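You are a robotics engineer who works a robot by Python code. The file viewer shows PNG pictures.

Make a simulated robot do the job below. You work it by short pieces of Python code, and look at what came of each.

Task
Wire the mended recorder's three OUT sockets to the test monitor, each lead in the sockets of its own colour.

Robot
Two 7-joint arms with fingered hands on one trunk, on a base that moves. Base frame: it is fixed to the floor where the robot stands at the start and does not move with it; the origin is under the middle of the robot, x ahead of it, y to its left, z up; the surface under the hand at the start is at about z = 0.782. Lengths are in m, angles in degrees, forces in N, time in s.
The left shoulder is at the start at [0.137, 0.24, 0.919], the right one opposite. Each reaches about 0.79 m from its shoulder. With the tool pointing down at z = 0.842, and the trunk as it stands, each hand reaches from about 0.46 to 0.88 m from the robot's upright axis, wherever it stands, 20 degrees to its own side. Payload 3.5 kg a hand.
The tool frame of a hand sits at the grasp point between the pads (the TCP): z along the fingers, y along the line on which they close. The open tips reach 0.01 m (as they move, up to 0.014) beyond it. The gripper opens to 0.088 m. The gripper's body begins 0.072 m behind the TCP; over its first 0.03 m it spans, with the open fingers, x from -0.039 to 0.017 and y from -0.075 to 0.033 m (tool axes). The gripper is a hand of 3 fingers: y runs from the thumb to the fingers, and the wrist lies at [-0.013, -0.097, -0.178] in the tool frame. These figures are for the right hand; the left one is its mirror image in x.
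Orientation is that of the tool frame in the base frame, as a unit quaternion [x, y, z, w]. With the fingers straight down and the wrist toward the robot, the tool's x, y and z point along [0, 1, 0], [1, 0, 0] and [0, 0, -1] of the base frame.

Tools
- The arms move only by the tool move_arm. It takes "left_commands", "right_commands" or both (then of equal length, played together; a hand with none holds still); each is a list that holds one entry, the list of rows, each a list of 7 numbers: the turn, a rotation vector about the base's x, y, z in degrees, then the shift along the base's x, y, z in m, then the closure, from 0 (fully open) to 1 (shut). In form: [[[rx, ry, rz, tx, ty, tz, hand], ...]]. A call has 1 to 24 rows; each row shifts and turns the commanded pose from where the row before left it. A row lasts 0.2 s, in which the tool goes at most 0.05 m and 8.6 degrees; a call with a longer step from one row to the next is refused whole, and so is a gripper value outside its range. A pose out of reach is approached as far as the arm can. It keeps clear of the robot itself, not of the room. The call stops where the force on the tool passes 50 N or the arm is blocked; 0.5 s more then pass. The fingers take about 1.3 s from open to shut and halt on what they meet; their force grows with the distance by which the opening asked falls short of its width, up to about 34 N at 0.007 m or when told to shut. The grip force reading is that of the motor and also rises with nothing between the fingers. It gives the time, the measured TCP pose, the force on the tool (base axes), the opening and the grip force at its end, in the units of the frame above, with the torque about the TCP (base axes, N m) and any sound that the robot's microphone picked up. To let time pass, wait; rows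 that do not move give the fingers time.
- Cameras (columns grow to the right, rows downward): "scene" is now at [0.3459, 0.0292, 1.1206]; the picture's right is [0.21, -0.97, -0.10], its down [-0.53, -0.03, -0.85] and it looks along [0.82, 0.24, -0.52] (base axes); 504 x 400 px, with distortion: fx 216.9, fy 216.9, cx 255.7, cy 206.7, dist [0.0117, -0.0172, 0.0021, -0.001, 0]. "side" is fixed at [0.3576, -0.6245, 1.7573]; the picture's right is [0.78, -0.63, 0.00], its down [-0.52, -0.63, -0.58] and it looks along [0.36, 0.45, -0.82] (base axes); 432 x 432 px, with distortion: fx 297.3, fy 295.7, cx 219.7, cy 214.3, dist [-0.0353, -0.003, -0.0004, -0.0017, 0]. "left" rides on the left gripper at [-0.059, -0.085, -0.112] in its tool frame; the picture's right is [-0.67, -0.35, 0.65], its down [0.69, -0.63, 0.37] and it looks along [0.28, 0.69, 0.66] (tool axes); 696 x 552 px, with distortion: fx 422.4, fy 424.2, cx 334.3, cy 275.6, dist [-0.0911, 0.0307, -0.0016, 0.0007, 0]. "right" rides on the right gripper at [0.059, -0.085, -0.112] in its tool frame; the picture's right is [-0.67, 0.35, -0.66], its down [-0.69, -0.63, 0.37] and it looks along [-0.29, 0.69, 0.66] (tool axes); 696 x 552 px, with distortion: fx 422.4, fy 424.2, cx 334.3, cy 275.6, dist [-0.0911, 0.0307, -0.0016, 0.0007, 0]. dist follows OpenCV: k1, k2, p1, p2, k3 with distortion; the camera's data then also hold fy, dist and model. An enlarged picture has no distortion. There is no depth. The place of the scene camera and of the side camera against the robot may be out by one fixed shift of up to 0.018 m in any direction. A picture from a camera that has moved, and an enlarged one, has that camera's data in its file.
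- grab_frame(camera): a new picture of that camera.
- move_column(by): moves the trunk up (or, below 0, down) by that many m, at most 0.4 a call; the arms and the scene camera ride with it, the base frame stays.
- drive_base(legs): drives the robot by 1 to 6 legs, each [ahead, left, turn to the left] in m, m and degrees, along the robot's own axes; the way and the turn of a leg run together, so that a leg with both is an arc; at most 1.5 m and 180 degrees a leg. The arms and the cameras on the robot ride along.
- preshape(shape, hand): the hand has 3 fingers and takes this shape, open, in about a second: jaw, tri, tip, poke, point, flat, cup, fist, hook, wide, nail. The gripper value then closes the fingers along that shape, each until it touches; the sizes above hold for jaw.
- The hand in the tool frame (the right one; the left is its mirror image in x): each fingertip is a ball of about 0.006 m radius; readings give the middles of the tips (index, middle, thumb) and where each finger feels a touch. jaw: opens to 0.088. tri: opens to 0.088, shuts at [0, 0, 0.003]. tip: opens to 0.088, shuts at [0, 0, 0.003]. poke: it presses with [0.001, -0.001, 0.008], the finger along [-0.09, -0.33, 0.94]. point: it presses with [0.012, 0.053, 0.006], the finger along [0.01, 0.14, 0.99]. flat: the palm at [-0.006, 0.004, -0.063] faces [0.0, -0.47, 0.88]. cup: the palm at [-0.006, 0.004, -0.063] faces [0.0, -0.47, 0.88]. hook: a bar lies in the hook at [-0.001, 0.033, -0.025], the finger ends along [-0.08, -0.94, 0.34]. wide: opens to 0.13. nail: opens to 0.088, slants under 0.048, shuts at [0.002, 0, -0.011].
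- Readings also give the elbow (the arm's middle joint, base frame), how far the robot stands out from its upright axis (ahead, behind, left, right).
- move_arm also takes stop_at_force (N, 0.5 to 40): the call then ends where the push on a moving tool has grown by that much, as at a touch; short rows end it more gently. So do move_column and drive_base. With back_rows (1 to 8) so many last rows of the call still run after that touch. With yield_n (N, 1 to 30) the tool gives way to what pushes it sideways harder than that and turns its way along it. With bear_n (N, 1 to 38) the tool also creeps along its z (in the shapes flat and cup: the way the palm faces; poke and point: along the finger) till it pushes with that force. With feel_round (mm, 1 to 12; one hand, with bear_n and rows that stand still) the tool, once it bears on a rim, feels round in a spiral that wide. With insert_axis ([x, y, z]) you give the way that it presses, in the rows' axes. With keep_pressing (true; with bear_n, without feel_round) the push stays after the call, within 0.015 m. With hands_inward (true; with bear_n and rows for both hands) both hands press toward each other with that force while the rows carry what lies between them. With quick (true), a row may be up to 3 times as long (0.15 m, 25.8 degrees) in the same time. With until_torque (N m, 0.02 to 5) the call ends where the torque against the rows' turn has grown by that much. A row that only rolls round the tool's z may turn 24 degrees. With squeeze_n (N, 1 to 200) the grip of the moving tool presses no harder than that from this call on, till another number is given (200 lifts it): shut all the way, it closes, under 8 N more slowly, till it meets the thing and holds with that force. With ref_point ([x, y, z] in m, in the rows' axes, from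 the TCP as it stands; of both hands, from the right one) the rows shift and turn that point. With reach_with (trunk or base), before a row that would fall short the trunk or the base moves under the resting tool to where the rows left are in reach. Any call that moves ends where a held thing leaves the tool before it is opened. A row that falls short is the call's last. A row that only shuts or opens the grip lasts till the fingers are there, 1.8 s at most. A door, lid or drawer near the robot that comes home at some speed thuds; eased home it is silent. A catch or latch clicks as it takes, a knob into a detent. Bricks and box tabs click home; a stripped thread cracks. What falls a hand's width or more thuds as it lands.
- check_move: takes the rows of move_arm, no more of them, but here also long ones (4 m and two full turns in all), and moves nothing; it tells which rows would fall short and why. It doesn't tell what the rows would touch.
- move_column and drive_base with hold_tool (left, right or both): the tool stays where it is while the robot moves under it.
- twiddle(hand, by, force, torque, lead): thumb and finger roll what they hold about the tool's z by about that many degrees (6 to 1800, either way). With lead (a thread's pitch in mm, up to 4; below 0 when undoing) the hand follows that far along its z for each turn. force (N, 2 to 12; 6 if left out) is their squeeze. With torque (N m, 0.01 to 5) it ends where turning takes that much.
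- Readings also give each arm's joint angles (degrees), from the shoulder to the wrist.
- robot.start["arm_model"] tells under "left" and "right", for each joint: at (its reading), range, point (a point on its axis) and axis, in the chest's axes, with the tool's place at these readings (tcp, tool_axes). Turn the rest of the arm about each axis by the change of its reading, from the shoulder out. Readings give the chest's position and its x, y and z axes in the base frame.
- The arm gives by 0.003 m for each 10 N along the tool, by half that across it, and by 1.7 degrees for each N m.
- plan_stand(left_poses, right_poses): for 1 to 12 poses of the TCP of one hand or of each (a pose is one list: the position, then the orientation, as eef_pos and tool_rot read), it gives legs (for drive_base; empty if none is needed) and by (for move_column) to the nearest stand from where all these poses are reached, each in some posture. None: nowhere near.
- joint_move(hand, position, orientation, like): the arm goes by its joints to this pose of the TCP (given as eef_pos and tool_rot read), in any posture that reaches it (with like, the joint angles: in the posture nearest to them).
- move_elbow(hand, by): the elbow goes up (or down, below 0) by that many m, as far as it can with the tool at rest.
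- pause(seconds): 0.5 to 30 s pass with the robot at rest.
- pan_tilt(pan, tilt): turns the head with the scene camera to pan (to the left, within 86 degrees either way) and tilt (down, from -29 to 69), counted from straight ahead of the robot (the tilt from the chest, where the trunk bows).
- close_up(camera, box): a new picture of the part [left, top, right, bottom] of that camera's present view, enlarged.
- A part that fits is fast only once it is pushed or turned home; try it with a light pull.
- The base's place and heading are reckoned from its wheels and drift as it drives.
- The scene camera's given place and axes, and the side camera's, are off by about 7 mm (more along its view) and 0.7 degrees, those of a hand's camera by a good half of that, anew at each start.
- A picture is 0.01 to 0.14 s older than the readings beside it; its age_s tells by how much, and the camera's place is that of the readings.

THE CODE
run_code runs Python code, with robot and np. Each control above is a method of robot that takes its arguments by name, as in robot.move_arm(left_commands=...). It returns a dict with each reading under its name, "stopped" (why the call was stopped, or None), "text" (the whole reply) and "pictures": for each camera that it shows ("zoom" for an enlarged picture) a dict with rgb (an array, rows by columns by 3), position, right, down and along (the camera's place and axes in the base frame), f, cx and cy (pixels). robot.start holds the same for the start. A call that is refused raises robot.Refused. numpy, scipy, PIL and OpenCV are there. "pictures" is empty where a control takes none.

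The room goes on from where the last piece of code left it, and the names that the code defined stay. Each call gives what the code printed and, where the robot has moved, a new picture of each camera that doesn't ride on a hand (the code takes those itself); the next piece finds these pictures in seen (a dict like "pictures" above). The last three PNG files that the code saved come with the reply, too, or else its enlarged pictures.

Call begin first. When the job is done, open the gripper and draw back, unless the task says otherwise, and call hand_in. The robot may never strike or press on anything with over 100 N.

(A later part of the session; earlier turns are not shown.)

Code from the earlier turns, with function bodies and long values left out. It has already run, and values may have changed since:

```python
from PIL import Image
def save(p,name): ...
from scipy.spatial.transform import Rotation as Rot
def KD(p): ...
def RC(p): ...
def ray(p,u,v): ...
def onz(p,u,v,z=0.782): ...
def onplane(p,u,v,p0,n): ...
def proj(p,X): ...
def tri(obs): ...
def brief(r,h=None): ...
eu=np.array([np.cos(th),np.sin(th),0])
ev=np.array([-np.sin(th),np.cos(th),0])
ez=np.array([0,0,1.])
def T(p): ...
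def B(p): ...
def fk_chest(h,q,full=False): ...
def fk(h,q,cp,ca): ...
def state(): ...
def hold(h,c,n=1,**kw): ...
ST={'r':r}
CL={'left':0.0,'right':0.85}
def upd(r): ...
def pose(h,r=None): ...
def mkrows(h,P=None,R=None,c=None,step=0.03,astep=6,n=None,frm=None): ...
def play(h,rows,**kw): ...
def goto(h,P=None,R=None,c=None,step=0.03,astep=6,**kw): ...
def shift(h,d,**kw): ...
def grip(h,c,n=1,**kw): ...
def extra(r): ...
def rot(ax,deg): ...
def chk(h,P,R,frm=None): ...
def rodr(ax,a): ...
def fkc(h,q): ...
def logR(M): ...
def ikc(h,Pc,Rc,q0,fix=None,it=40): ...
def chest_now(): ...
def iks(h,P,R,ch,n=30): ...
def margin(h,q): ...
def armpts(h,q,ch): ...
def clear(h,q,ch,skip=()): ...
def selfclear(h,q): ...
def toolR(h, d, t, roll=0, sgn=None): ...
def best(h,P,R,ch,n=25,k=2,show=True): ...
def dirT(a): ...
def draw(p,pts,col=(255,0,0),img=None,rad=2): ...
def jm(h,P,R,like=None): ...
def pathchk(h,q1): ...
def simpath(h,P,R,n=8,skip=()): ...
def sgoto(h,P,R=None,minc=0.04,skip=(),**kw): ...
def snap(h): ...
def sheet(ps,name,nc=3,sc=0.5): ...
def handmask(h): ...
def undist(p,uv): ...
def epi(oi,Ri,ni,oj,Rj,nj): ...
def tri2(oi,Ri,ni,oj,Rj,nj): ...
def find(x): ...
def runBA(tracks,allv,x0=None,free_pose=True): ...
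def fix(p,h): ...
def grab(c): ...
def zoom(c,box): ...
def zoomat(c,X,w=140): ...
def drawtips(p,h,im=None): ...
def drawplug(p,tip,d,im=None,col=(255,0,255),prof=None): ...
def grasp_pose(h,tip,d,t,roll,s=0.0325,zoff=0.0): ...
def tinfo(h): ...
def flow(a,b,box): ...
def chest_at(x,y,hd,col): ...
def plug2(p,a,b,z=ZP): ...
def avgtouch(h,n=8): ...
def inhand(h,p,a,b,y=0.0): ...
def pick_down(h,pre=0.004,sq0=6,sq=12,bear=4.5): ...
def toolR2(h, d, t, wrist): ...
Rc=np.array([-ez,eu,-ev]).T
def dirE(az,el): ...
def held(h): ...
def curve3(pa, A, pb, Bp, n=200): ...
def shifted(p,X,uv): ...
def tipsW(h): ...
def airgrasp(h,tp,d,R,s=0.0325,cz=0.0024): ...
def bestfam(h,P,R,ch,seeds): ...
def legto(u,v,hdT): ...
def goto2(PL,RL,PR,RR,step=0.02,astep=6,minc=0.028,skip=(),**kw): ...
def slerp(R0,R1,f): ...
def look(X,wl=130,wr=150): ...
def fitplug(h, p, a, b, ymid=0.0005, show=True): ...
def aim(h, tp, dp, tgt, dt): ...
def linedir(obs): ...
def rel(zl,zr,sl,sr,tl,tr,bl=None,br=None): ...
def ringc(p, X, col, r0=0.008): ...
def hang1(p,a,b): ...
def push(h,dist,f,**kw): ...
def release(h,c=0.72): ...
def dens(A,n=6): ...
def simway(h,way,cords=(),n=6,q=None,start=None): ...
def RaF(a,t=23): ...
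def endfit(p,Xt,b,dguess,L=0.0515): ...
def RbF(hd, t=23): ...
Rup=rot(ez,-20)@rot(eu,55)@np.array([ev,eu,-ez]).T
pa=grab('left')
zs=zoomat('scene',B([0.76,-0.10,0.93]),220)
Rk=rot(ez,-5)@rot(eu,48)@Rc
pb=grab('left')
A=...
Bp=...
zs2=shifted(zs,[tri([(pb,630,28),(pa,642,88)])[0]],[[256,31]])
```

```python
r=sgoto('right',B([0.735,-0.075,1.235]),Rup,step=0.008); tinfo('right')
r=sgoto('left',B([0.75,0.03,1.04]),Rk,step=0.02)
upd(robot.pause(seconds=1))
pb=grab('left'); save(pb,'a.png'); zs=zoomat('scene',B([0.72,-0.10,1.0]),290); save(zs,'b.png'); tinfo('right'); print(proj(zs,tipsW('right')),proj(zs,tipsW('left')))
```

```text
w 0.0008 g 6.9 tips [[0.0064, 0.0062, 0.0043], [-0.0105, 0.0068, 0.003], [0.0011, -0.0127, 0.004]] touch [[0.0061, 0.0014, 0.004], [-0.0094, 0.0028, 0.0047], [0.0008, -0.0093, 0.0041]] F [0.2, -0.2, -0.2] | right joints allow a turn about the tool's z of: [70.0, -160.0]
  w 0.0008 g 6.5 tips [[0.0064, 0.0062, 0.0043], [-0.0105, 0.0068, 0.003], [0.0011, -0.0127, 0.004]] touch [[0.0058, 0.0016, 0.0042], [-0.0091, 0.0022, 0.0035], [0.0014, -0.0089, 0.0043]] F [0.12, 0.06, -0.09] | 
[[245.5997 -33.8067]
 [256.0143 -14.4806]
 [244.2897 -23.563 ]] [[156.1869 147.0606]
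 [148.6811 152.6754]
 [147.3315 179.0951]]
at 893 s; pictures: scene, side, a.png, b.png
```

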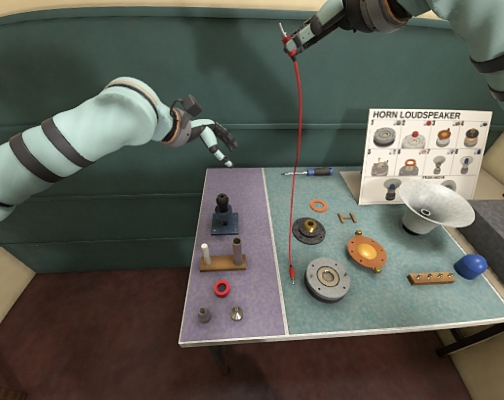

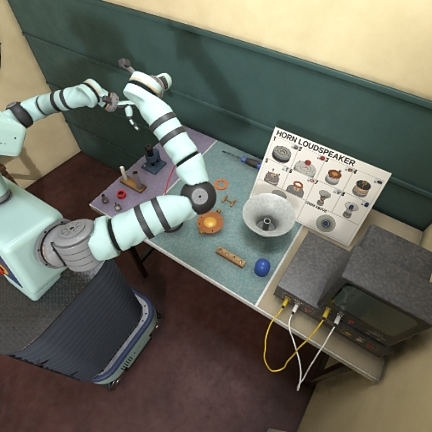

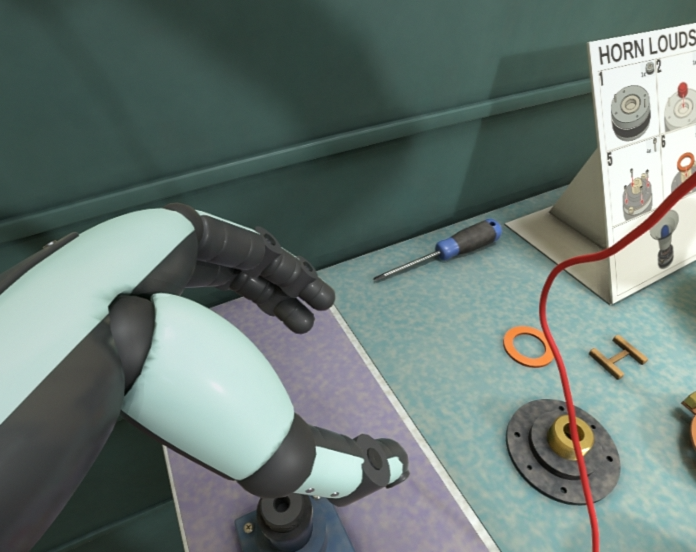

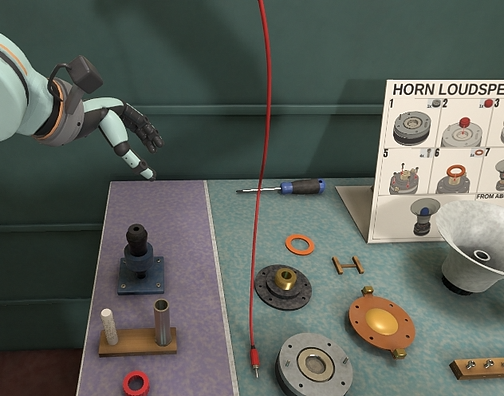

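```python
zs2=dict(zs); zs2['cx']=zs['cx']+0.6; zs2['cy']=zs['cy']-4.2
A=[(694,180),(660,213),(630,240),(600,257),(570,263),(550,280),(543,305),(548,335),(560,365),(570,400),(576,445),(586,490),(595,530)]
curve3(pb,A,zs2,[(261,0),(266,40),(269,80),(268,120),(265,155),(260,180),(257,210),(254,250),(252,290),(252,320),(253,345)])
```

```text
(694, 180) [([0.735, -0.11, 1.087], [267.0, 128.0], np.float64(0.8))]
(660, 213) [([0.741, -0.112, 1.068], [266.0, 140.0], np.float64(0.6))]
(630, 240) [([0.748, -0.115, 1.049], [265.0, 151.0], np.float64(1.3))]
(600, 257) [([0.758, -0.119, 1.03], [264.0, 159.0], np.float64(1.0))]
(570, 263) [([0.773, -0.123, 1.012], [263.0, 165.0], np.float64(0.4))]
(550, 280) [([0.781, -0.125, 0.992], [261.0, 173.0], np.float64(0.7))]
(543, 305) [([0.779, -0.125, 0.973], [259.0, 185.0], np.float64(0.5))]
(548, 335) [([0.766, -0.122, 0.96], [258.0, 197.0], np.float64(1.5))]
(560, 365) [([0.749, -0.119, 0.952], [257.0, 209.0], np.float64(1.4))]
(570, 400) [([0.733, -0.116, 0.937], [256.0, 225.0], np.float64(0.6))]
(576, 445) [([0.714, -0.114, 0.913], [254.0, 246.0], np.float64(0.6))]
(586, 490) [([0.694, -0.112, 0.892], [253.0, 267.0], np.float64(0.4))]
(595, 530) [([0.675, -0.11, 0.874], [252.0, 284.0], np.float64(1.2))]
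at 893 s; pictures: none, as the robot has not moved
```

```python
Xc=B([0.733,-0.116,0.937]); cdir=B([0.66,-0.08,0.75]); cdir/=np.linalg.norm(cdir)
def mkR(z,y):
    z=B(z); z/=np.linalg.norm(z); y=B(y); y-=z*(y@z); y/=np.linalg.norm(y); return np.array([np.cross(y,z),y,z]).T
for z,y in (([0.15,-0.9,-0.4],[0.88,0.3,-0.35]),([0.0,-0.93,-0.36],[0.9,0.17,-0.42]),([0.1,-0.95,-0.3],[0.85,0.25,-0.48])):
    R=mkR(z,y); print(np.round(R.T@cdir,2)); simway('left',[(Xc-R[:,2]*0.06,R),(Xc+R[:,2]*0.024,R)])
```

```text
[-0.95  0.3  -0.13]
   [ 0.724 -0.062  0.961] (np.float64(0.046), 'press', 13) margin 23 [ 69.  32. -52. 102.  52. -66. 149.] cords []
   [ 0.737 -0.138  0.927] (np.float64(0.048), 'press', 13) margin 22 [ 71.  19. -56.  87.  44. -62. 149.] cords []
[-0.95  0.26 -0.2 ]
   [ 0.733 -0.06   0.959] (np.float64(0.041), 'press', 13) margin 40 [ 70.  34. -52.  96.  66. -55. 132.] cords []
   [ 0.733 -0.138  0.928] (np.float64(0.044), 'press', 13) margin 37 [ 72.  21. -55.  84.  56. -53. 135.] cords []
[-0.98  0.18 -0.08]
   [ 0.727 -0.059  0.955] (np.float64(0.032), 'press', 13) margin 26 [ 67.  33. -50. 100.  58. -59. 146.] cords []
   [ 0.735 -0.139  0.93 ] (np.float64(0.036), 'press', 13) margin 24 [ 70.  19. -54.  86.  49. -57. 148.] cords []
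at 893 s; pictures: none, as the robot has not moved
```

```python
Rk2=mkR([0.0,-0.93,-0.36],[0.9,0.17,-0.42])
r=sgoto('left',Xc-Rk2[:,2]*0.06,Rk2,step=0.015,minc=0.03); upd(robot.pause(seconds=0.5))
pc=grab('left'); Image.fromarray(draw(pc,[Xc,B([0.749,-0.119,0.952]),B([0.714,-0.114,0.913]),B([0.781,-0.125,0.992])],col=(0,255,255),rad=3)).save('a.png') if isinstance(draw(pc,[Xc]),np.ndarray) else draw(pc,[Xc,B([0.749,-0.119,0.952]),B([0.714,-0.114,0.913]),B([0.781,-0.125,0.992])],col=(0,255,255),rad=3).save('a.png')
save(zoomat('scene',Xc,130),'b.png'); tinfo('right')
```

```text
w 0.0014 g 6.9 tips [[0.0064, 0.0062, 0.0043], [-0.009, 0.007, 0.0031], [-0.0001, -0.0131, 0.0044]] touch [[0.0062, 0.0019, 0.0038], [-0.0085, 0.0031, 0.0031], [0.001, -0.0091, 0.0037]] F [0.15, -0.19, -0.38] |
at 896 s; pictures: scene, side, a.png, b.png
```

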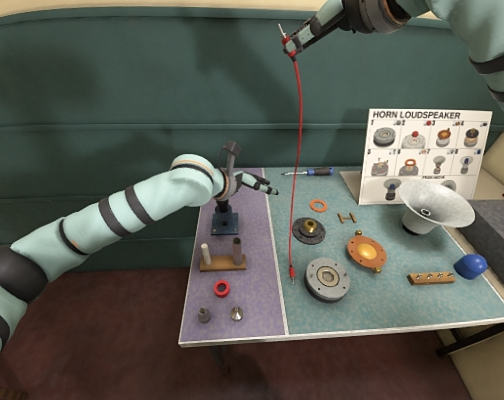

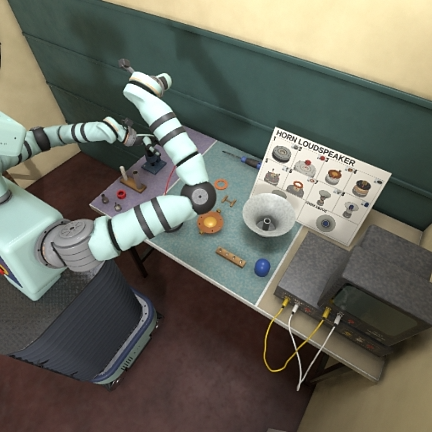

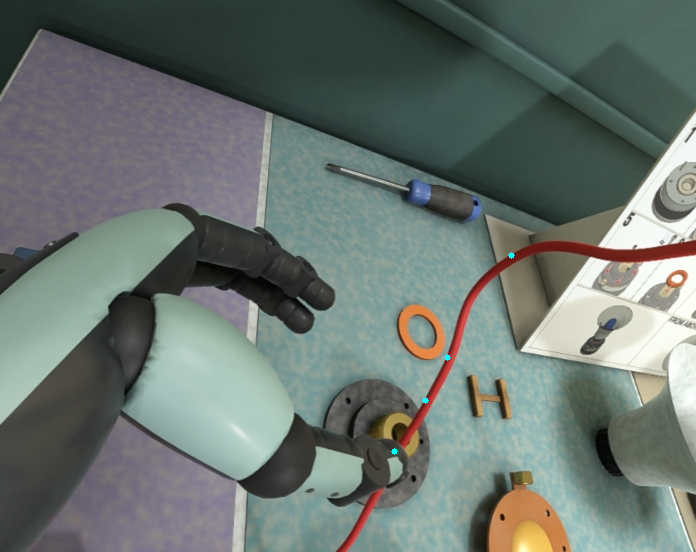

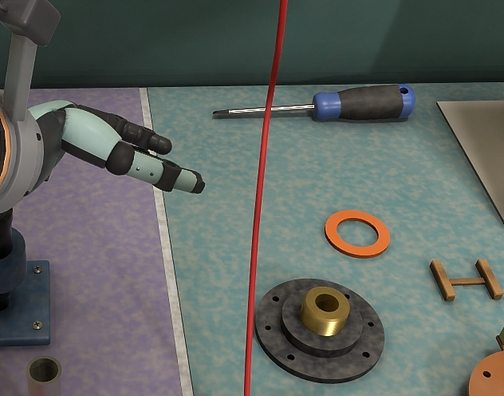

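```python
r=shift('left',Xc+Rk2[:,2]*0.024-pose('left')[0],step=0.01); upd(robot.pause(seconds=0.5))
p1=grab('left')
r=grip('left',1.0,n=5,squeeze_n=20); tinfo('left'); tinfo('right')
sheet([p1,grab('left')],'a.png',2,1.0); save(zoomat('scene',Xc,130),'b.png')
```

```text
w 0.0 g 20.0 tips [[-0.0051, -0.0006, 0.0022], [0.0095, -0.0003, 0.0031], [0.0018, 0.0005, 0.0025]] touch None F [0.0, -0.11, -0.12] | left joints allow a turn about the tool's z of: [120.0, -90.0]
  w 0.0014 g 7.3 tips [[0.0058, 0.0059, 0.0033], [-0.009, 0.007, 0.0031], [0.0004, -0.0127, 0.0037]] touch [[0.0052, 0.0023, 0.0033], [-0.0081, 0.0023, 0.003], [0.0014, -0.0092, 0.0043]] F [0.06, 0.13, -0.23] | left joints allow a turn about the tool's z of: [120.0, -90.0]
at 902 s; pictures: scene, side, a.png, b.png
```

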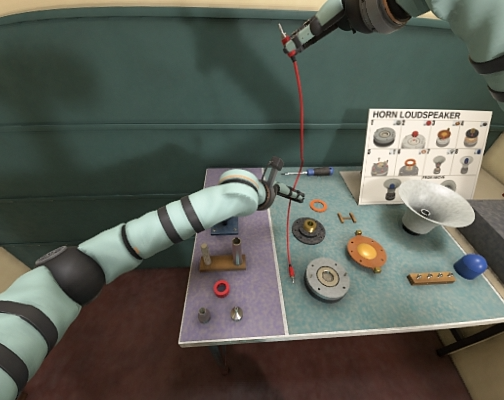

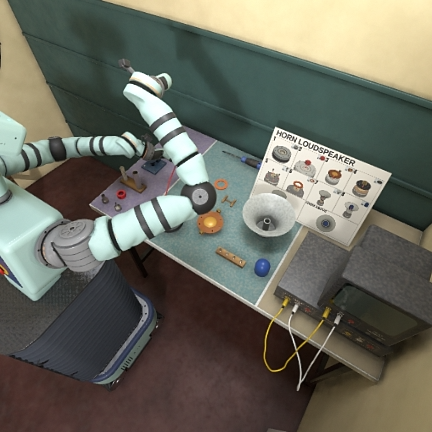

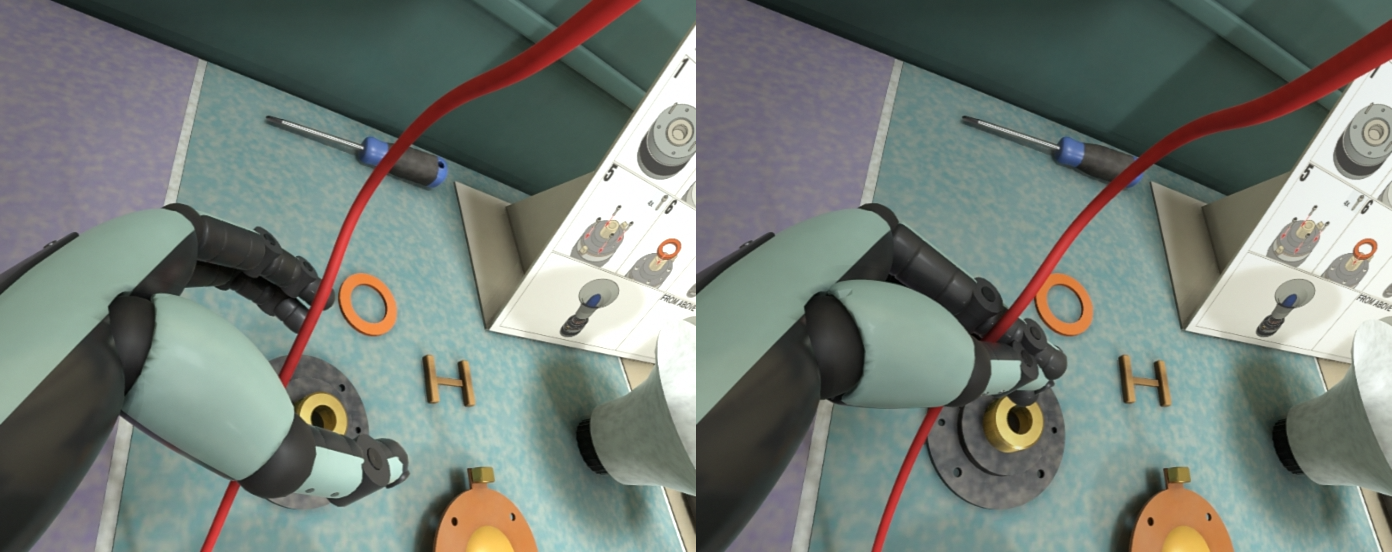

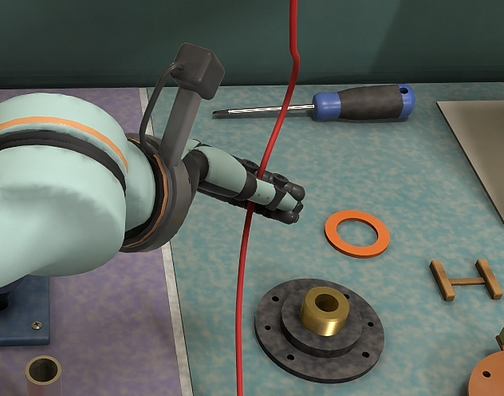

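```python
Rt0=toolR('right',-eu,0,0,sgn=1)
Rd1=rot(ev,-40)@Rt0; Rd2=rot(ev,-70)@Rt0; print(T(Rd1[:,0]),T(Rd2[:,0]),T(Rd2[:,2]))
RL2=rot(ez,-15)@rot(eu,50)@Rc
SW=[(B([0.70,-0.125,1.02]),Rk2,B([0.65,-0.10,1.31]),slerp(Rup,Rt0,0.15)),
    (B([0.79,-0.10,1.12]),slerp(Rk2,RL2,0.5),B([0.58,-0.14,1.29]),slerp(Rup,Rt0,0.6)),
    (B([0.80,-0.09,1.22]),RL2,B([0.53,-0.15,1.17]),Rt0),
    (B([0.75,-0.08,1.28]),RL2,B([0.57,-0.14,1.06]),Rd1),
    (B([0.70,-0.08,1.31]),RL2,B([0.62,-0.12,1.02]),Rd2)]
simway('left',[(a,b) for a,b,c,d in SW]); simway('right',[(c,d) for a,b,c,d in SW])
for a,b,c,d in SW: print(round(np.linalg.norm((a-b[:,2]*0.02)-(c-d[:,0]*0.024)),3))
a,b=pose('left'); c,d=pose('right'); print('now',np.linalg.norm((a-b[:,2]*0.02)-(c-d[:,0]*0.024)))
```

```text
[-0.766   0.     -0.6428] [-0.342   0.     -0.9397] [ 0.9397  0.     -0.342 ]
   [ 0.7   -0.125  1.02 ] (np.float64(0.069), 'tube', 11) margin 26 [ 77.  26. -49.  99.  65. -69. 146.] cords []
   [ 0.79 -0.1   1.12] (np.float64(0.142), 'press', 13) margin 33 [ 96.  25. -45.  66.  93. -69.  96.] cords []
   [ 0.8  -0.09  1.22] (np.float64(0.229), 'tube', 4) margin 34 [114.  18. -38.  36. 107. -83.  62.] cords []
   [ 0.75 -0.08  1.28] (np.float64(0.25), 'back', 13) margin 37 [117.  25. -38.  49. 111. -91.  77.] cords []
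   [ 0.7  -0.08  1.31] (np.float64(0.3), 'back', 13) margin 49 [118.  30. -39.  61. 115. -95.  88.] cords []
   [ 0.65 -0.1   1.31] (np.float64(0.246), 'horn', 4) margin 36 [ 97.  67. -24. 107. 114. -98. 117.] cords []
   [ 0.58 -0.14  1.29] (np.float64(0.27), 'horn', 4) margin 17 [  92.   65.  -12.   99.  147. -112.   66.] cords []
   no ik [ 0.53 -0.15  1.17]
0.27
0.256
0.268
0.284
0.297
now 0.28264007939166264
at 902 s; pictures: none, as the robot has not moved
```

```python
for f in (0.25,0.5,0.75): print(f,T(slerp(Rup,Rd2,f)[:,0]),T(slerp(Rup,Rd2,f)[:,2]))
SW=[(B([0.71,-0.125,1.02]),Rk2,B([0.65,-0.12,1.30]),slerp(Rup,Rd2,0.12)),
    (B([0.80,-0.10,1.11]),slerp(Rk2,RL2,0.5),B([0.57,-0.15,1.26]),slerp(Rup,Rd2,0.38)),
    (B([0.82,-0.09,1.17]),RL2,B([0.54,-0.15,1.12]),slerp(Rup,Rd2,0.62)),
    (B([0.77,-0.08,1.25]),RL2,B([0.58,-0.14,1.04]),slerp(Rup,Rd2,0.82)),
    (B([0.71,-0.08,1.30]),RL2,B([0.63,-0.12,1.01]),Rd2)]
simway('left',[(a,b) for a,b,c,d in SW]); simway('right',[(c,d) for a,b,c,d in SW])
for a,b,c,d in SW:
    w=(c-d[:,0]*0.024)-(a-b[:,2]*0.02); print(round(np.linalg.norm(w),3),round(np.degrees(np.arccos(w@d[:,0]/np.linalg.norm(w)))))
```

```text
0.25 [-0.2171  0.8615  0.4591] [ 0.3532  0.5077 -0.7858]
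0.5 [-0.5072  0.8552 -0.1068] [ 0.5414  0.2198 -0.8115]
0.75 [-0.5555  0.5226 -0.6468] [ 0.7678  0.0238 -0.6402]
   [ 0.71  -0.125  1.02 ] (np.float64(0.069), 'tube', 11) margin 28 [ 78.  26. -49.  96.  66. -68. 144.] cords []
   [ 0.8  -0.1   1.11] (np.float64(0.141), 'press', 13) margin 36 [ 95.  24. -45.  63.  93. -67.  93.] cords []
   [ 0.82 -0.09  1.17] (np.float64(0.22), 'tube', 4) margin 33 [110.  17. -39.  35. 105. -78.  57.] cords []
   [ 0.77 -0.08  1.25] (np.float64(0.23), 'back', 13) margin 36 [114.  24. -39.  48. 109. -88.  72.] cords []
   [ 0.71 -0.08  1.3 ] (np.float64(0.282), 'back', 13) margin 48 [117.  29. -39.  60. 114. -94.  86.] cords []
   [ 0.65 -0.12  1.3 ] (np.float64(0.248), 'horn', 4) margin 30 [  97.   71.  -26.  114.  108. -101.  122.] cords []
   [ 0.57 -0.15  1.26] (np.float64(0.277), 'mon', 4) margin 11 [ 84.  81.  -9. 133. 112. -98.  93.] cords []
   no ik [ 0.54 -0.15  1.12]
0.265 55
0.275 83
0.29 68
0.287 40
0.297 11
at 902 s; pictures: none, as the robot has not moved
```

```python
def wayrows(h,way,n=4):
    P0,R0=pose(h); rows=[]
    for P,R in way:
        rv=Rot.from_matrix(R@R0.T).as_rotvec(degrees=True)/n; d=(P-P0)/n
        rows+= [[*rv.tolist(),*d.tolist(),CL[h]]]*n; P0,R0=P,R
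    return rows
def chk2(SW,n=4):
    return robot.check_move(left_commands=[wayrows('left',[(a,b) for a,b,c,d in SW],n)],right_commands=[wayrows('right',[(c,d) for a,b,c,d in SW],n)])['text'].split('\n')[0][:400]
Rt1=rot(ev,-20)@Rt0
SW=[(B([0.72,-0.115,1.02]),Rk2,B([0.66,-0.15,1.29]),slerp(Rup,Rt1,0.2)),
    (B([0.80,-0.08,1.11]),slerp(Rk2,RL2,0.5),B([0.63,-0.23,1.22]),slerp(Rup,Rt1,0.65)),
    (B([0.81,-0.06,1.17]),RL2,B([0.61,-0.23,1.10]),Rt1),
    (B([0.76,-0.06,1.25]),RL2,B([0.62,-0.18,1.03]),rot(ev,-48)@Rt0),
    (B([0.71,-0.08,1.30]),RL2,B([0.64,-0.13,1.01]),Rd2)]
simway('left',[(a,b) for a,b,c,d in SW]); simway('right',[(c,d) for a,b,c,d in SW])
for a,b,c,d in SW:
    w=(c-d[:,0]*0.024)-(a-b[:,2]*0.02); print(round(np.linalg.norm(w),3),round(np.degrees(np.arccos(w@d[:,0]/np.linalg.norm(w)))))
print(chk2(SW))
```

```text
[ 0.72  -0.115  1.02 ] (np.float64(0.069), 'tube', 11) margin 31 [ 78.  27. -49.  95.  67. -66. 141.] cords []
   [ 0.8  -0.08  1.11] (np.float64(0.134), 'press', 13) margin 38 [ 94.  27. -45.  66.  95. -68.  93.] cords []
   [ 0.81 -0.06  1.17] (np.float64(0.222), 'press', 13) margin 46 [105.  24. -40.  48. 106. -80.  63.] cords []
   [ 0.76 -0.06  1.25] (np.float64(0.24), 'back', 13) margin 48 [112.  29. -40.  56. 111. -88.  76.] cords []
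   [ 0.71 -0.08  1.3 ] (np.float64(0.29), 'back', 13) margin 49 [118.  30. -41.  61. 115. -93.  86.] cords []
   [ 0.66 -0.15  1.29] (np.float64(0.245), 'horn', 4) margin 36 [ 88.  72. -17. 107. 116. -94. 100.] cords []
   [ 0.63 -0.23  1.22] (np.float64(0.227), 'low', 4) margin 23 [  71.   71.    0.  102.  141. -110.   37.] cords []
   [ 0.61 -0.23  1.1 ] (np.float64(0.157), 'low', 4) margin 20 [  56.   62.    4.  115.  144. -124.    7.] cords []
   [ 0.62 -0.18  1.03] (np.float64(0.038), 'low', 4) margin 5 [  39.   31.   12.  139.  106. -125.  -11.] cords []
   [ 0.64 -0.13  1.01] (np.float64(0.032), 'low', 4) margin 0 [  28.    0.    8.  144.   69. -110.  -55.] cords []
0.263 63
0.255 84
0.268 43
0.285 30
0.297 14
every row is in reach
at 902 s; pictures: scene, side
```

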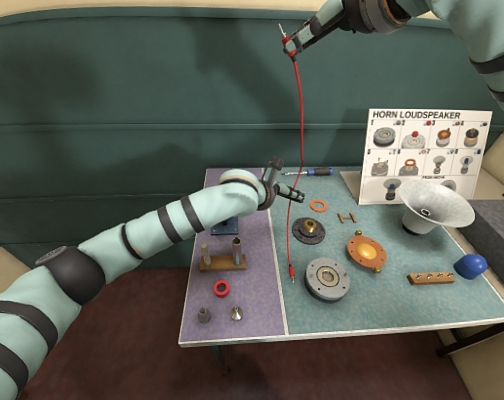

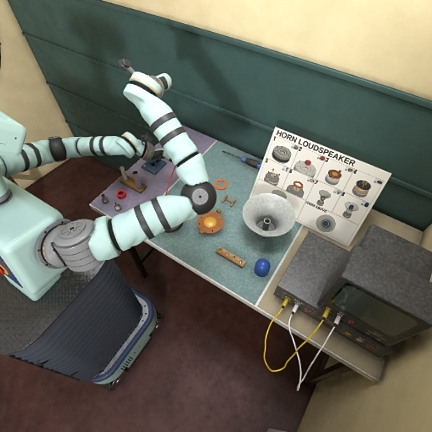

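```python
r=goto2(B([0.71,-0.115,1.02]),Rk2,B([0.655,-0.15,1.305]),slerp(Rup,Rt1,0.2),step=0.006,astep=3); tinfo('right')
p1=grab('scene')
if r and held('right'):
    r=goto2(B([0.78,-0.08,1.115]),slerp(Rk2,RL2,0.5),B([0.61,-0.24,1.235]),slerp(Rup,Rt1,0.65),step=0.007,astep=3); tinfo('right')
upd(robot.pause(seconds=0.5))
sheet([p1,grab('scene'),grab('left'),grab('right')],'a.png',2,1.0); brief(ST['r'])
```

```text
w 0.0015 g 7.1 tips [[0.0058, 0.0059, 0.0033], [-0.009, 0.007, 0.0031], [0.0004, -0.0127, 0.0037]] touch [[0.0051, 0.0015, 0.0048], [-0.0083, 0.0026, 0.0023], [0.0012, -0.0088, 0.0043]] F [-0.7, 0.2, -0.4] | left joints allow a turn about the tool's z of: [170.0, -80.0] | right joints allow a turn about the tool's z of: [80.0, -110.0]
  w 0.0015 g 6.2 tips [[0.0058, 0.0059, 0.0033], [-0.009, 0.007, 0.0031], [0.0003, -0.0133, 0.005]] touch [[0.0052, 0.0017, 0.0042], [-0.0084, 0.0032, 0.0028], [0.0012, -0.0091, 0.0042]] F [0.1, 0.4, -0.7] | left joints allow a turn about the tool's z of: [90.0, -60.0] | right joints allow a turn about the tool's z of: [110.0, -30.0]
t=913.0 stopped=None base=[0.1477, 0.0498, 19.6] chest=[0.1749, 0.0557, 1.1112] travel=[-0.19, 0.264]
 left: pos=[0.7669, 0.1626, 1.1139] q=[0.496, 0.733, -0.341, 0.318] F=[0.3, -1.1, -0.9] w=0.0 g=20.4 j=[92.6, 29.5, -44.2, 73.8, 93.0, -69.3, 98.9] elb=[0.4234, 0.4308, 1.1144]
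 right: pos=[0.6523, -0.0426, 1.2343] q=[0.156, 0.975, 0.16, -0.007] F=[1.0, 0.0, -0.1] w=0.0015 g=6.6 j=[70.2, 72.6, 4.8, 102.9, 145.8, -114.2, 41.4] elb=[0.5543, -0.3202, 1.1276]
at 913 s; pictures: scene, side, a.png
```

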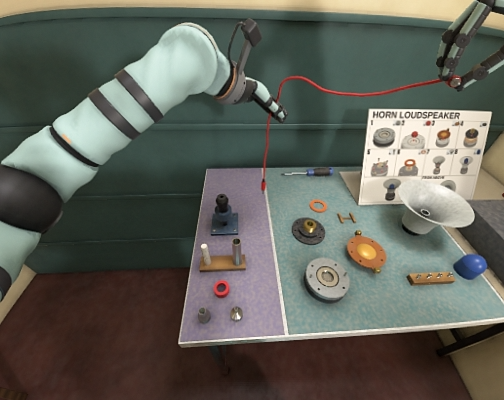

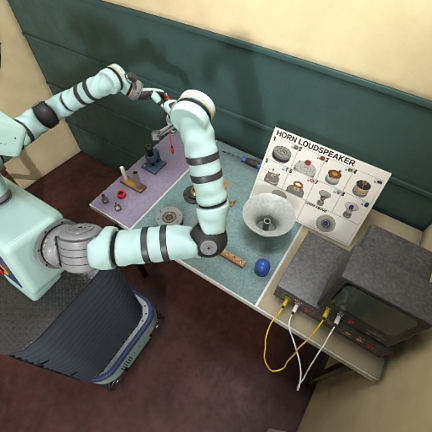

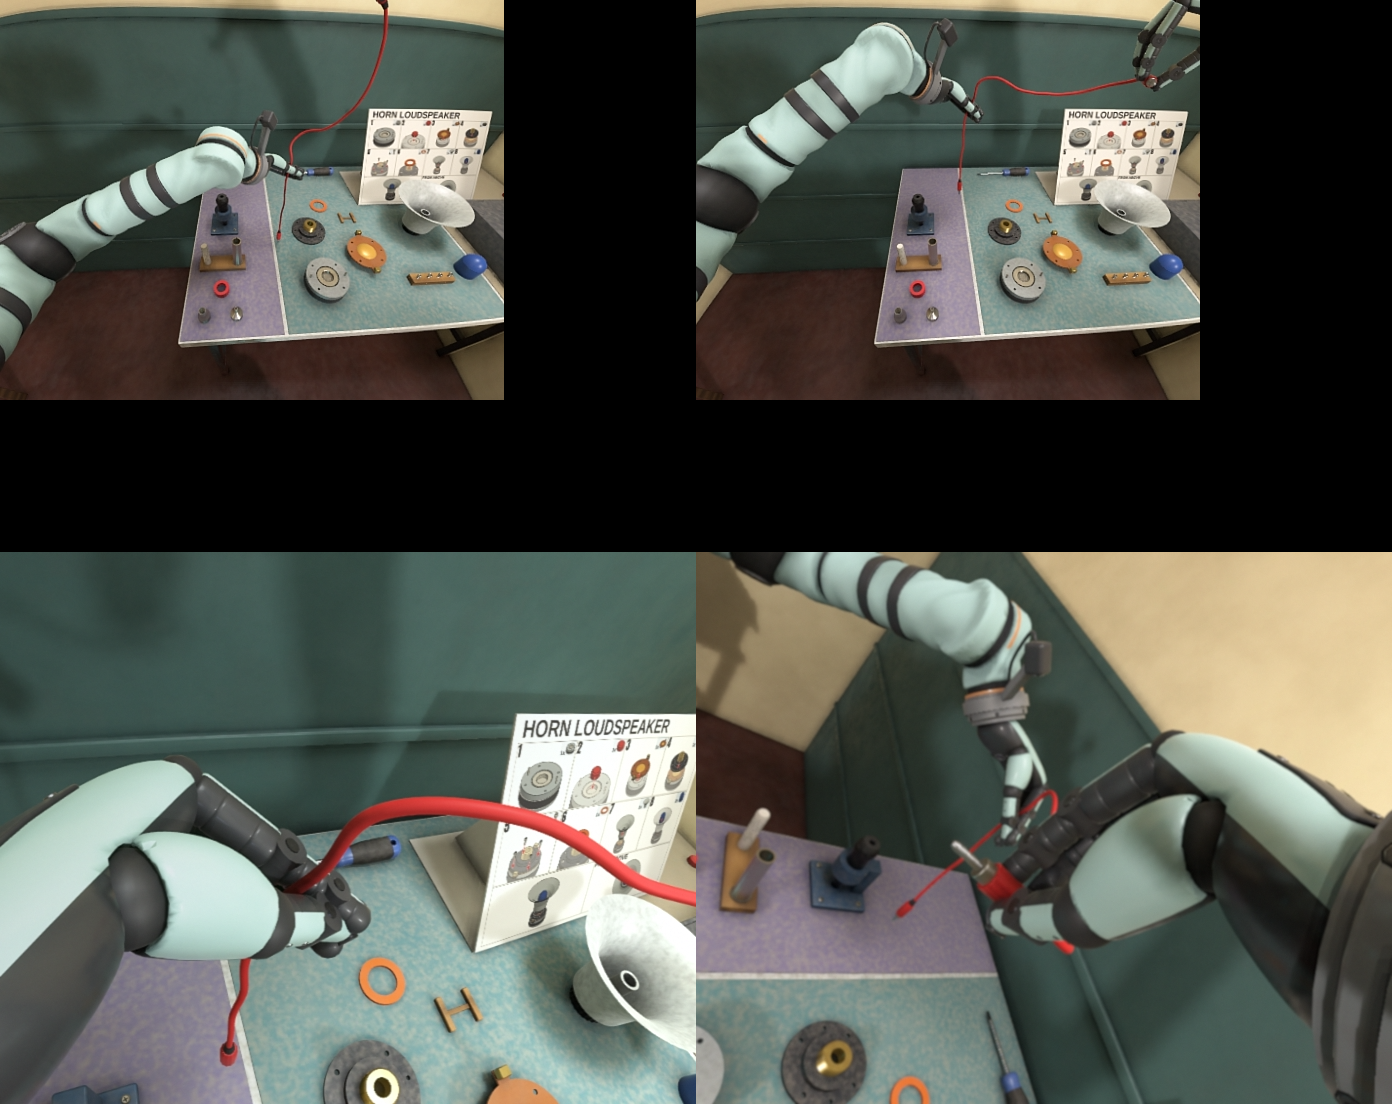

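```python
r=goto2(B([0.80,-0.06,1.19]),RL2,B([0.62,-0.23,1.12]),Rt1,step=0.007,astep=3); tinfo('right')
p1=grab('scene')
if r and held('right'):
    r=goto2(B([0.77,-0.06,1.28]),RL2,B([0.65,-0.19,1.09]),rot(ev,-50)@Rt0,step=0.007,astep=3); tinfo('right')
upd(robot.pause(seconds=0.5))
sheet([p1,grab('scene'),grab('left'),grab('right')],'a.png',2,1.0); brief(ST['r'])
```

```text
w 0.0001 g 6.7 tips [[0.0058, 0.0059, 0.0033], [-0.009, 0.0065, 0.004], [0.0004, -0.0118, 0.0042]] touch [[0.0048, 0.0031, 0.0038], [-0.0074, 0.0031, 0.0039], [0.0011, -0.0077, 0.0042]] F [0.2, 1.2, 0.2] | left joints allow a turn about the tool's z of: [50.0, -40.0] | right joints allow a turn about the tool's z of: [130.0, -30.0]
  w 0.0002 g 7.0 tips [[0.0058, 0.0059, 0.0033], [-0.009, 0.0065, 0.004], [0.0004, -0.0118, 0.0042]] touch [[0.0048, 0.0018, 0.0043], [-0.0082, 0.0027, 0.004], [0.0013, -0.0077, 0.0046]] F [0.6, 0.1, -0.5] | left joints allow a turn about the tool's z of: [50.0, -20.0] | right joints allow a turn about the tool's z of: [40.0, -220.0]
t=921.4 stopped=None base=[0.1477, 0.0498, 19.6] chest=[0.1746, 0.056, 1.1117] travel=[-0.19, 0.264]
 left: pos=[0.7537, 0.1801, 1.2792] q=[0.647, 0.68, -0.236, 0.25] F=[0.3, 0.6, -0.8] w=0.0 g=20.0 j=[117.5, 24.7, -36.8, 42.6, 111.9, -91.7, 70.5] elb=[0.4221, 0.3679, 1.2373]
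 right: pos=[0.679, 0.0176, 1.0911] q=[-0.139, 0.895, 0.066, 0.419] F=[-1.2, -0.3, -0.1] w=0.0002 g=6.6 j=[51.7, 32.4, 15.7, 130.9, 114.8, -134.3, -5.4] elb=[0.5532, -0.1976, 0.9408]
at 921 s; pictures: scene, side, a.png
```

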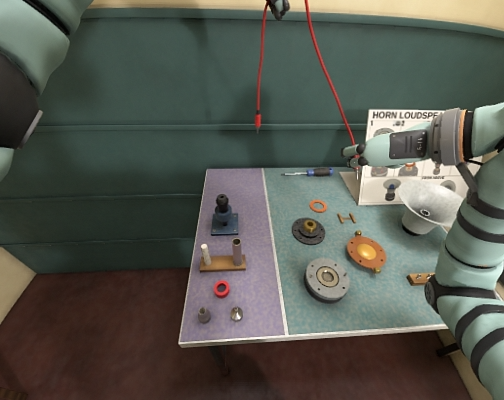

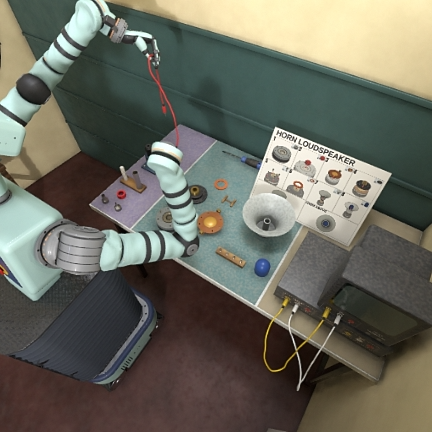

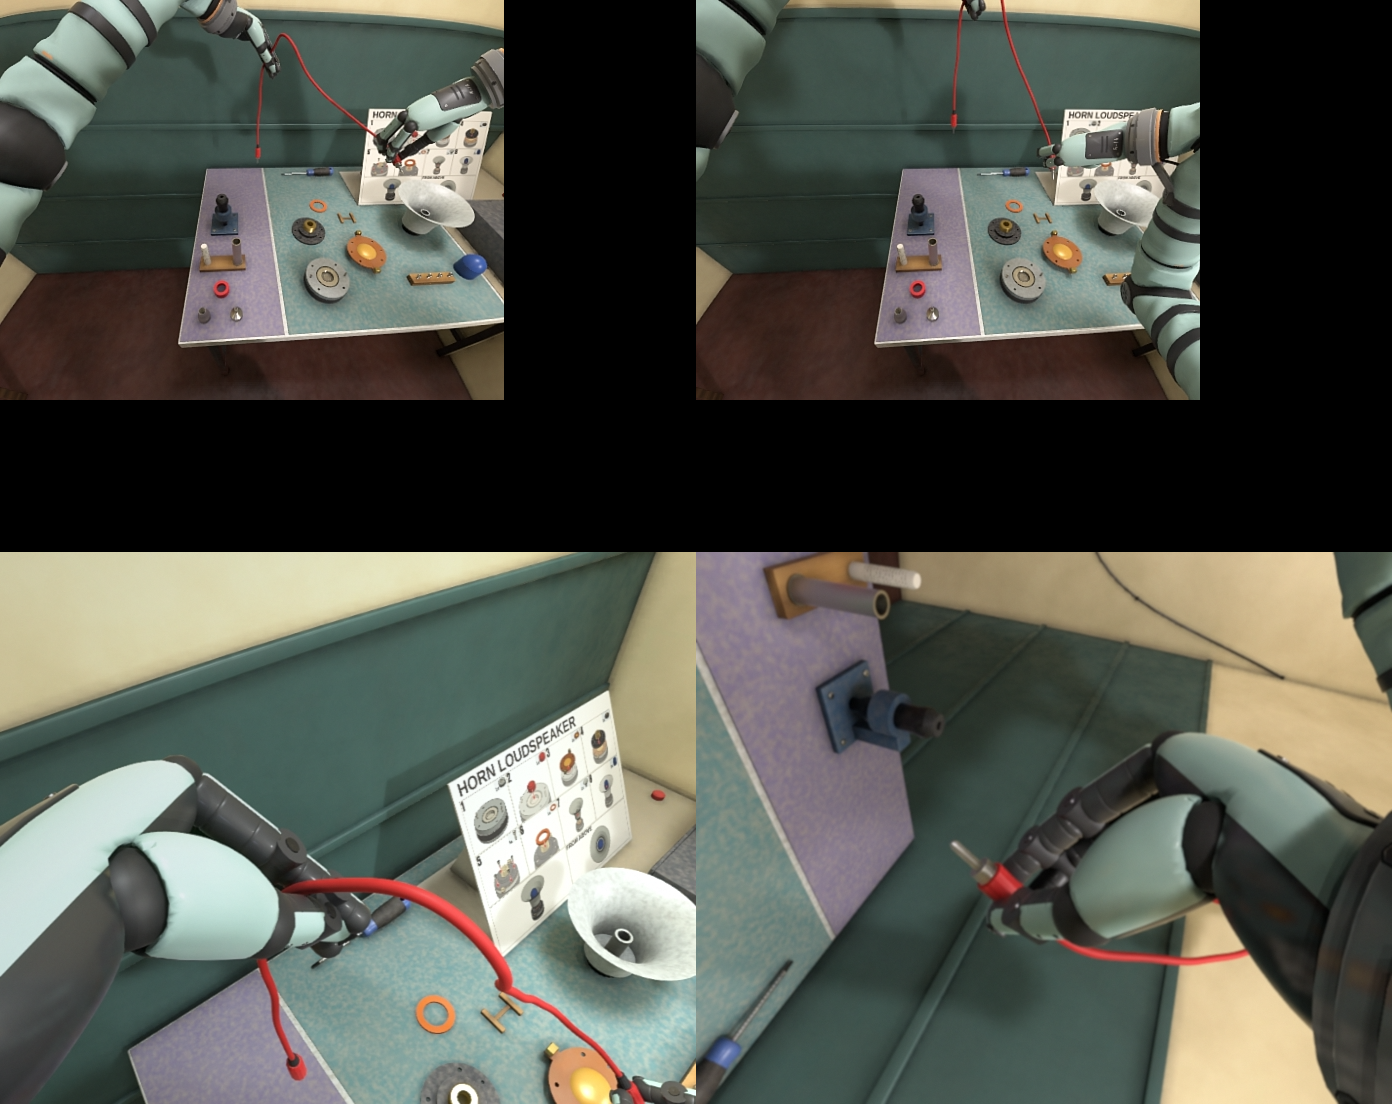

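```python
r=sgoto('left',B([0.685,-0.135,1.335]),RL2,step=0.005,stop_at_force=2.5); tinfo('right')
upd(robot.pan_tilt(pan=-15,tilt=15)); p1=grab('scene')
r=grip('right',0.55,n=3,squeeze_n=200); upd(robot.pause(seconds=1)); p2=grab('scene'); p3=grab('right')
sheet([p1,p2,grab('left'),p3],'a.png',2,1.0); brief(ST['r'])
```

```text
w 0.0001 g 6.8 tips [[0.0058, 0.0059, 0.0033], [-0.009, 0.0065, 0.004], [0.0004, -0.0118, 0.0042]] touch [[0.0044, 0.0029, 0.0041], [-0.0087, 0.0022, 0.0033], [0.0008, -0.0085, 0.0036]] F [-0.8, -1.7, 0.5] | left joints allow a turn about the tool's z of: [70.0, -20.0]
t=931.7 stopped=None base=[0.1477, 0.0498, 19.6] chest=[0.1745, 0.0557, 1.1117] travel=[-0.19, 0.264]
 left: pos=[0.6933, 0.081, 1.3327] q=[0.645, 0.682, -0.24, 0.247] F=[-0.7, 0.4, -0.2] w=0.0 g=19.7 j=[126.1, 21.5, -39.3, 50.8, 113.2, -95.2, 89.3] elb=[0.4142, 0.3354, 1.2734]
 right: pos=[0.6791, 0.0174, 1.0911] q=[-0.139, 0.895, 0.066, 0.419] F=[0.8, -0.2, 0.5] w=0.0373 g=0.0 j=[51.7, 32.3, 15.7, 130.8, 114.8, -134.3, -5.4] elb=[0.5513, -0.1967, 0.9439]
at 932 s; pictures: scene, side, a.png
```

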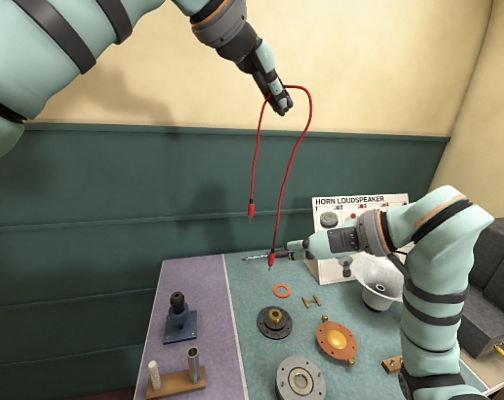

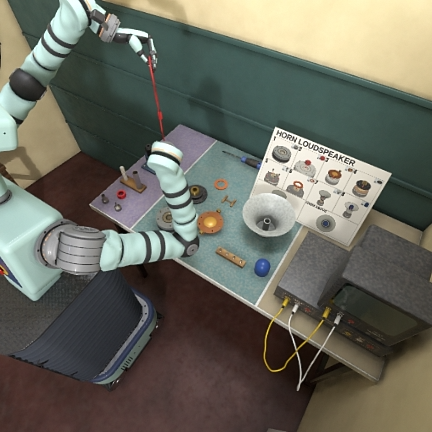

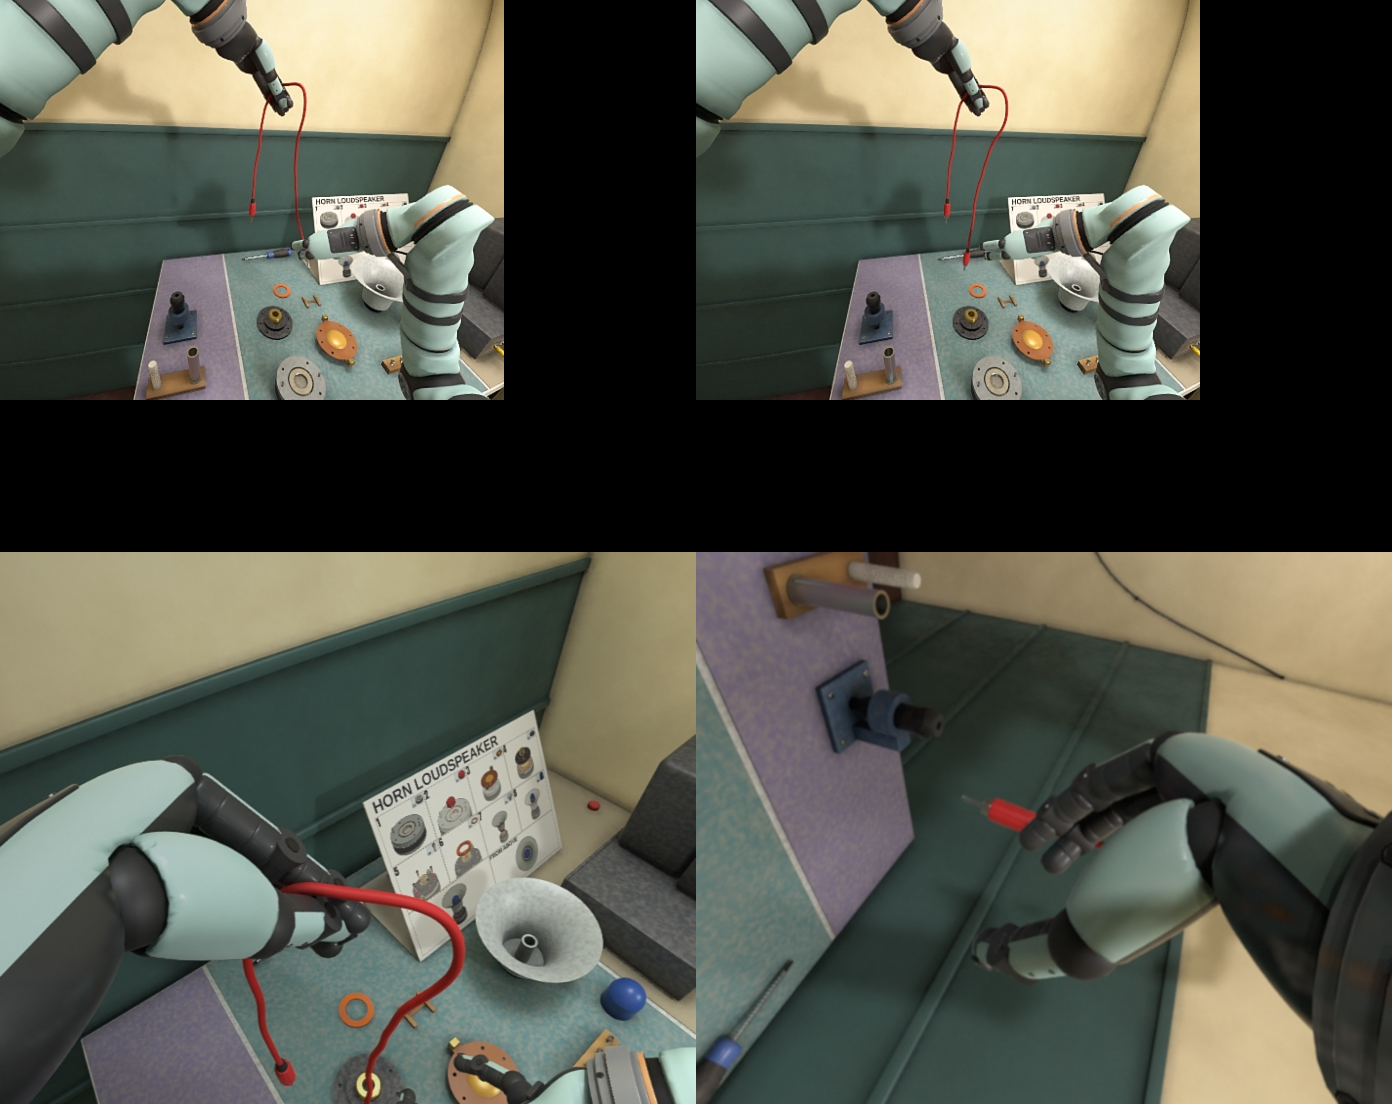

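```python
r=sgoto('right',B([0.62,-0.27,1.11]),None,step=0.015,minc=0.02)
r=sgoto('left',B([0.64,0.0,1.335]),RL2,step=0.008)
r=upd(robot.move_column(by=0.06,hold_tool='both')); brief(r); print(r['stands out'],T(r['right_elbow']))
```

```text
t=940.1 stopped=None base=[0.1477, 0.0498, 19.6] chest=[0.1555, 0.0491, 1.1736] travel=[-0.25, 0.204]
 left: pos=[0.6089, 0.1975, 1.3339] q=[0.65, 0.68, -0.235, 0.245] F=[-0.2, 0.1, -0.5] w=0.0 g=19.9 j=[102.3, 45.2, -36.7, 88.0, 120.0, -94.8, 95.6] elb=[0.3527, 0.4726, 1.2745]
 right: pos=[0.6729, -0.0681, 1.1091] q=[-0.139, 0.895, 0.065, 0.419] F=[0.3, 0.3, -0.2] w=0.0375 g=0.1 j=[36.0, 28.8, 29.8, 129.4, 122.7, -138.7, -18.2] elb=[0.4875, -0.2288, 0.9631]
[0.536, 0.265, 0.406, 0.444] [ 0.3942 -0.3669  0.9631]
at 940 s; pictures: scene, side
```

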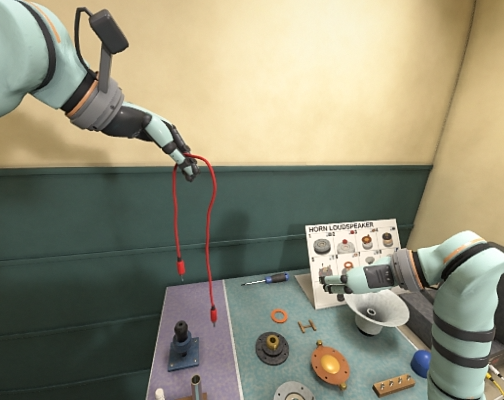

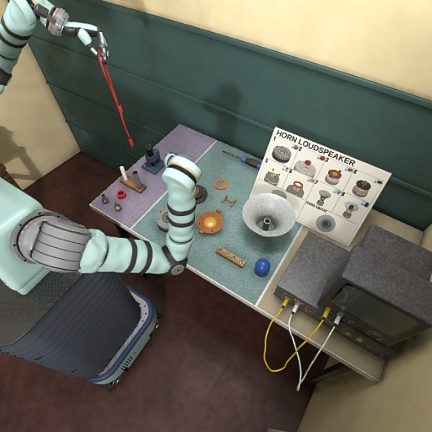

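```python
legs=legto(0.08,-0.262,-19.5); print(legs)
r=upd(robot.drive_base(legs=legs,stop_at_force=10)); brief(r); print(r['stands out'], extra(r))
print(T(pose('left')[0]),T(pose('right')[0]))
upd(robot.pan_tilt(pan=-15,tilt=28))
```

```text
[[-0.08411646799945752, -0.2617518438387666, 0.0], [0.0, 0.0, -21.3]]
t=950.4 stopped=None base=[0.1591, -0.2269, -0.5] chest=[0.1646, -0.2274, 1.1741] travel=[-0.25, 0.205]
 left: pos=[0.6403, -0.2472, 1.3357] q=[0.76, 0.554, -0.275, 0.201] F=[0.8, 0.0, 0.5] w=0.0 g=20.4 j=[102.5, 45.2, -36.7, 87.9, 120.1, -94.9, 95.7] elb=[0.5008, 0.1, 1.2759]
 right: pos=[0.6089, -0.5163, 1.1088] q=[0.022, 0.905, -0.009, 0.424] F=[-0.1, -0.5, 0.3] w=0.0375 g=0.0 j=[36.1, 29.0, 29.7, 129.5, 122.7, -138.6, -18.0] elb=[0.3804, -0.6044, 0.9615]
[0.535, 0.261, 0.405, 0.445] 
[ 0.5341 -0.4311  1.3357] [ 0.4219 -0.6777  1.1088]
at 952 s; pictures: scene, side
```

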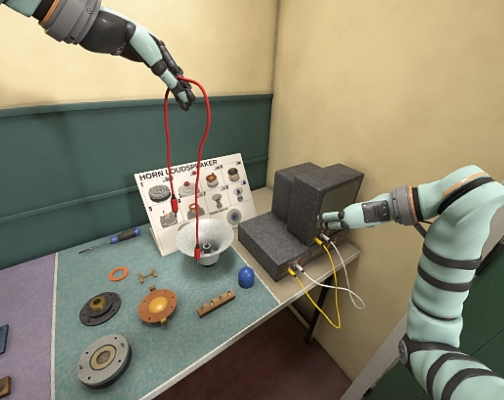

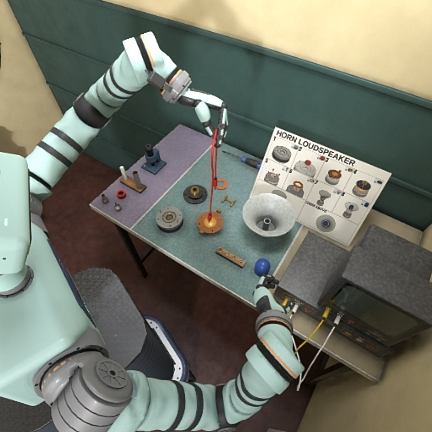

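```python
RL3=rot(ez,-45)@rot(eu,50)@Rc
print(simpath('left',B([0.50,-0.56,1.32]),RL3),chk('left',B([0.50,-0.56,1.32]),RL3).split('\n')[0])
R0=pose('right')[1]; RO2=toolR('right',eu,38,-5,sgn=1)
tp=B([0.49,-0.575,0.99])
for hd in (-45,-65,-85):
    Rb=RbF(hd); Pa=tp+ez*0.03
    print(hd); simway('right',[(B([0.40,-0.55,1.08]),slerp(R0,Rb,0.5)),(Pa-Rb[:,2]*0.1,Rb),(Pa,Rb),(B([0.45,-0.68,0.95]),slerp(Rb,RO2,0.6)),(B([0.48,-0.74,0.87]),RO2),(B([0.52,-0.767,0.83]),RO2)])
```

```text
((np.float64(0.329), 'mon', 13), 45, array([108.,  23., -39.,  67., 113., -89.,  83.])) every row is in reach
-45
   no ik [ 0.4  -0.55  1.08]
-65
   no ik [ 0.4  -0.55  1.08]
-85
   no ik [ 0.4  -0.55  1.08]
at 954 s; pictures: scene, side
```

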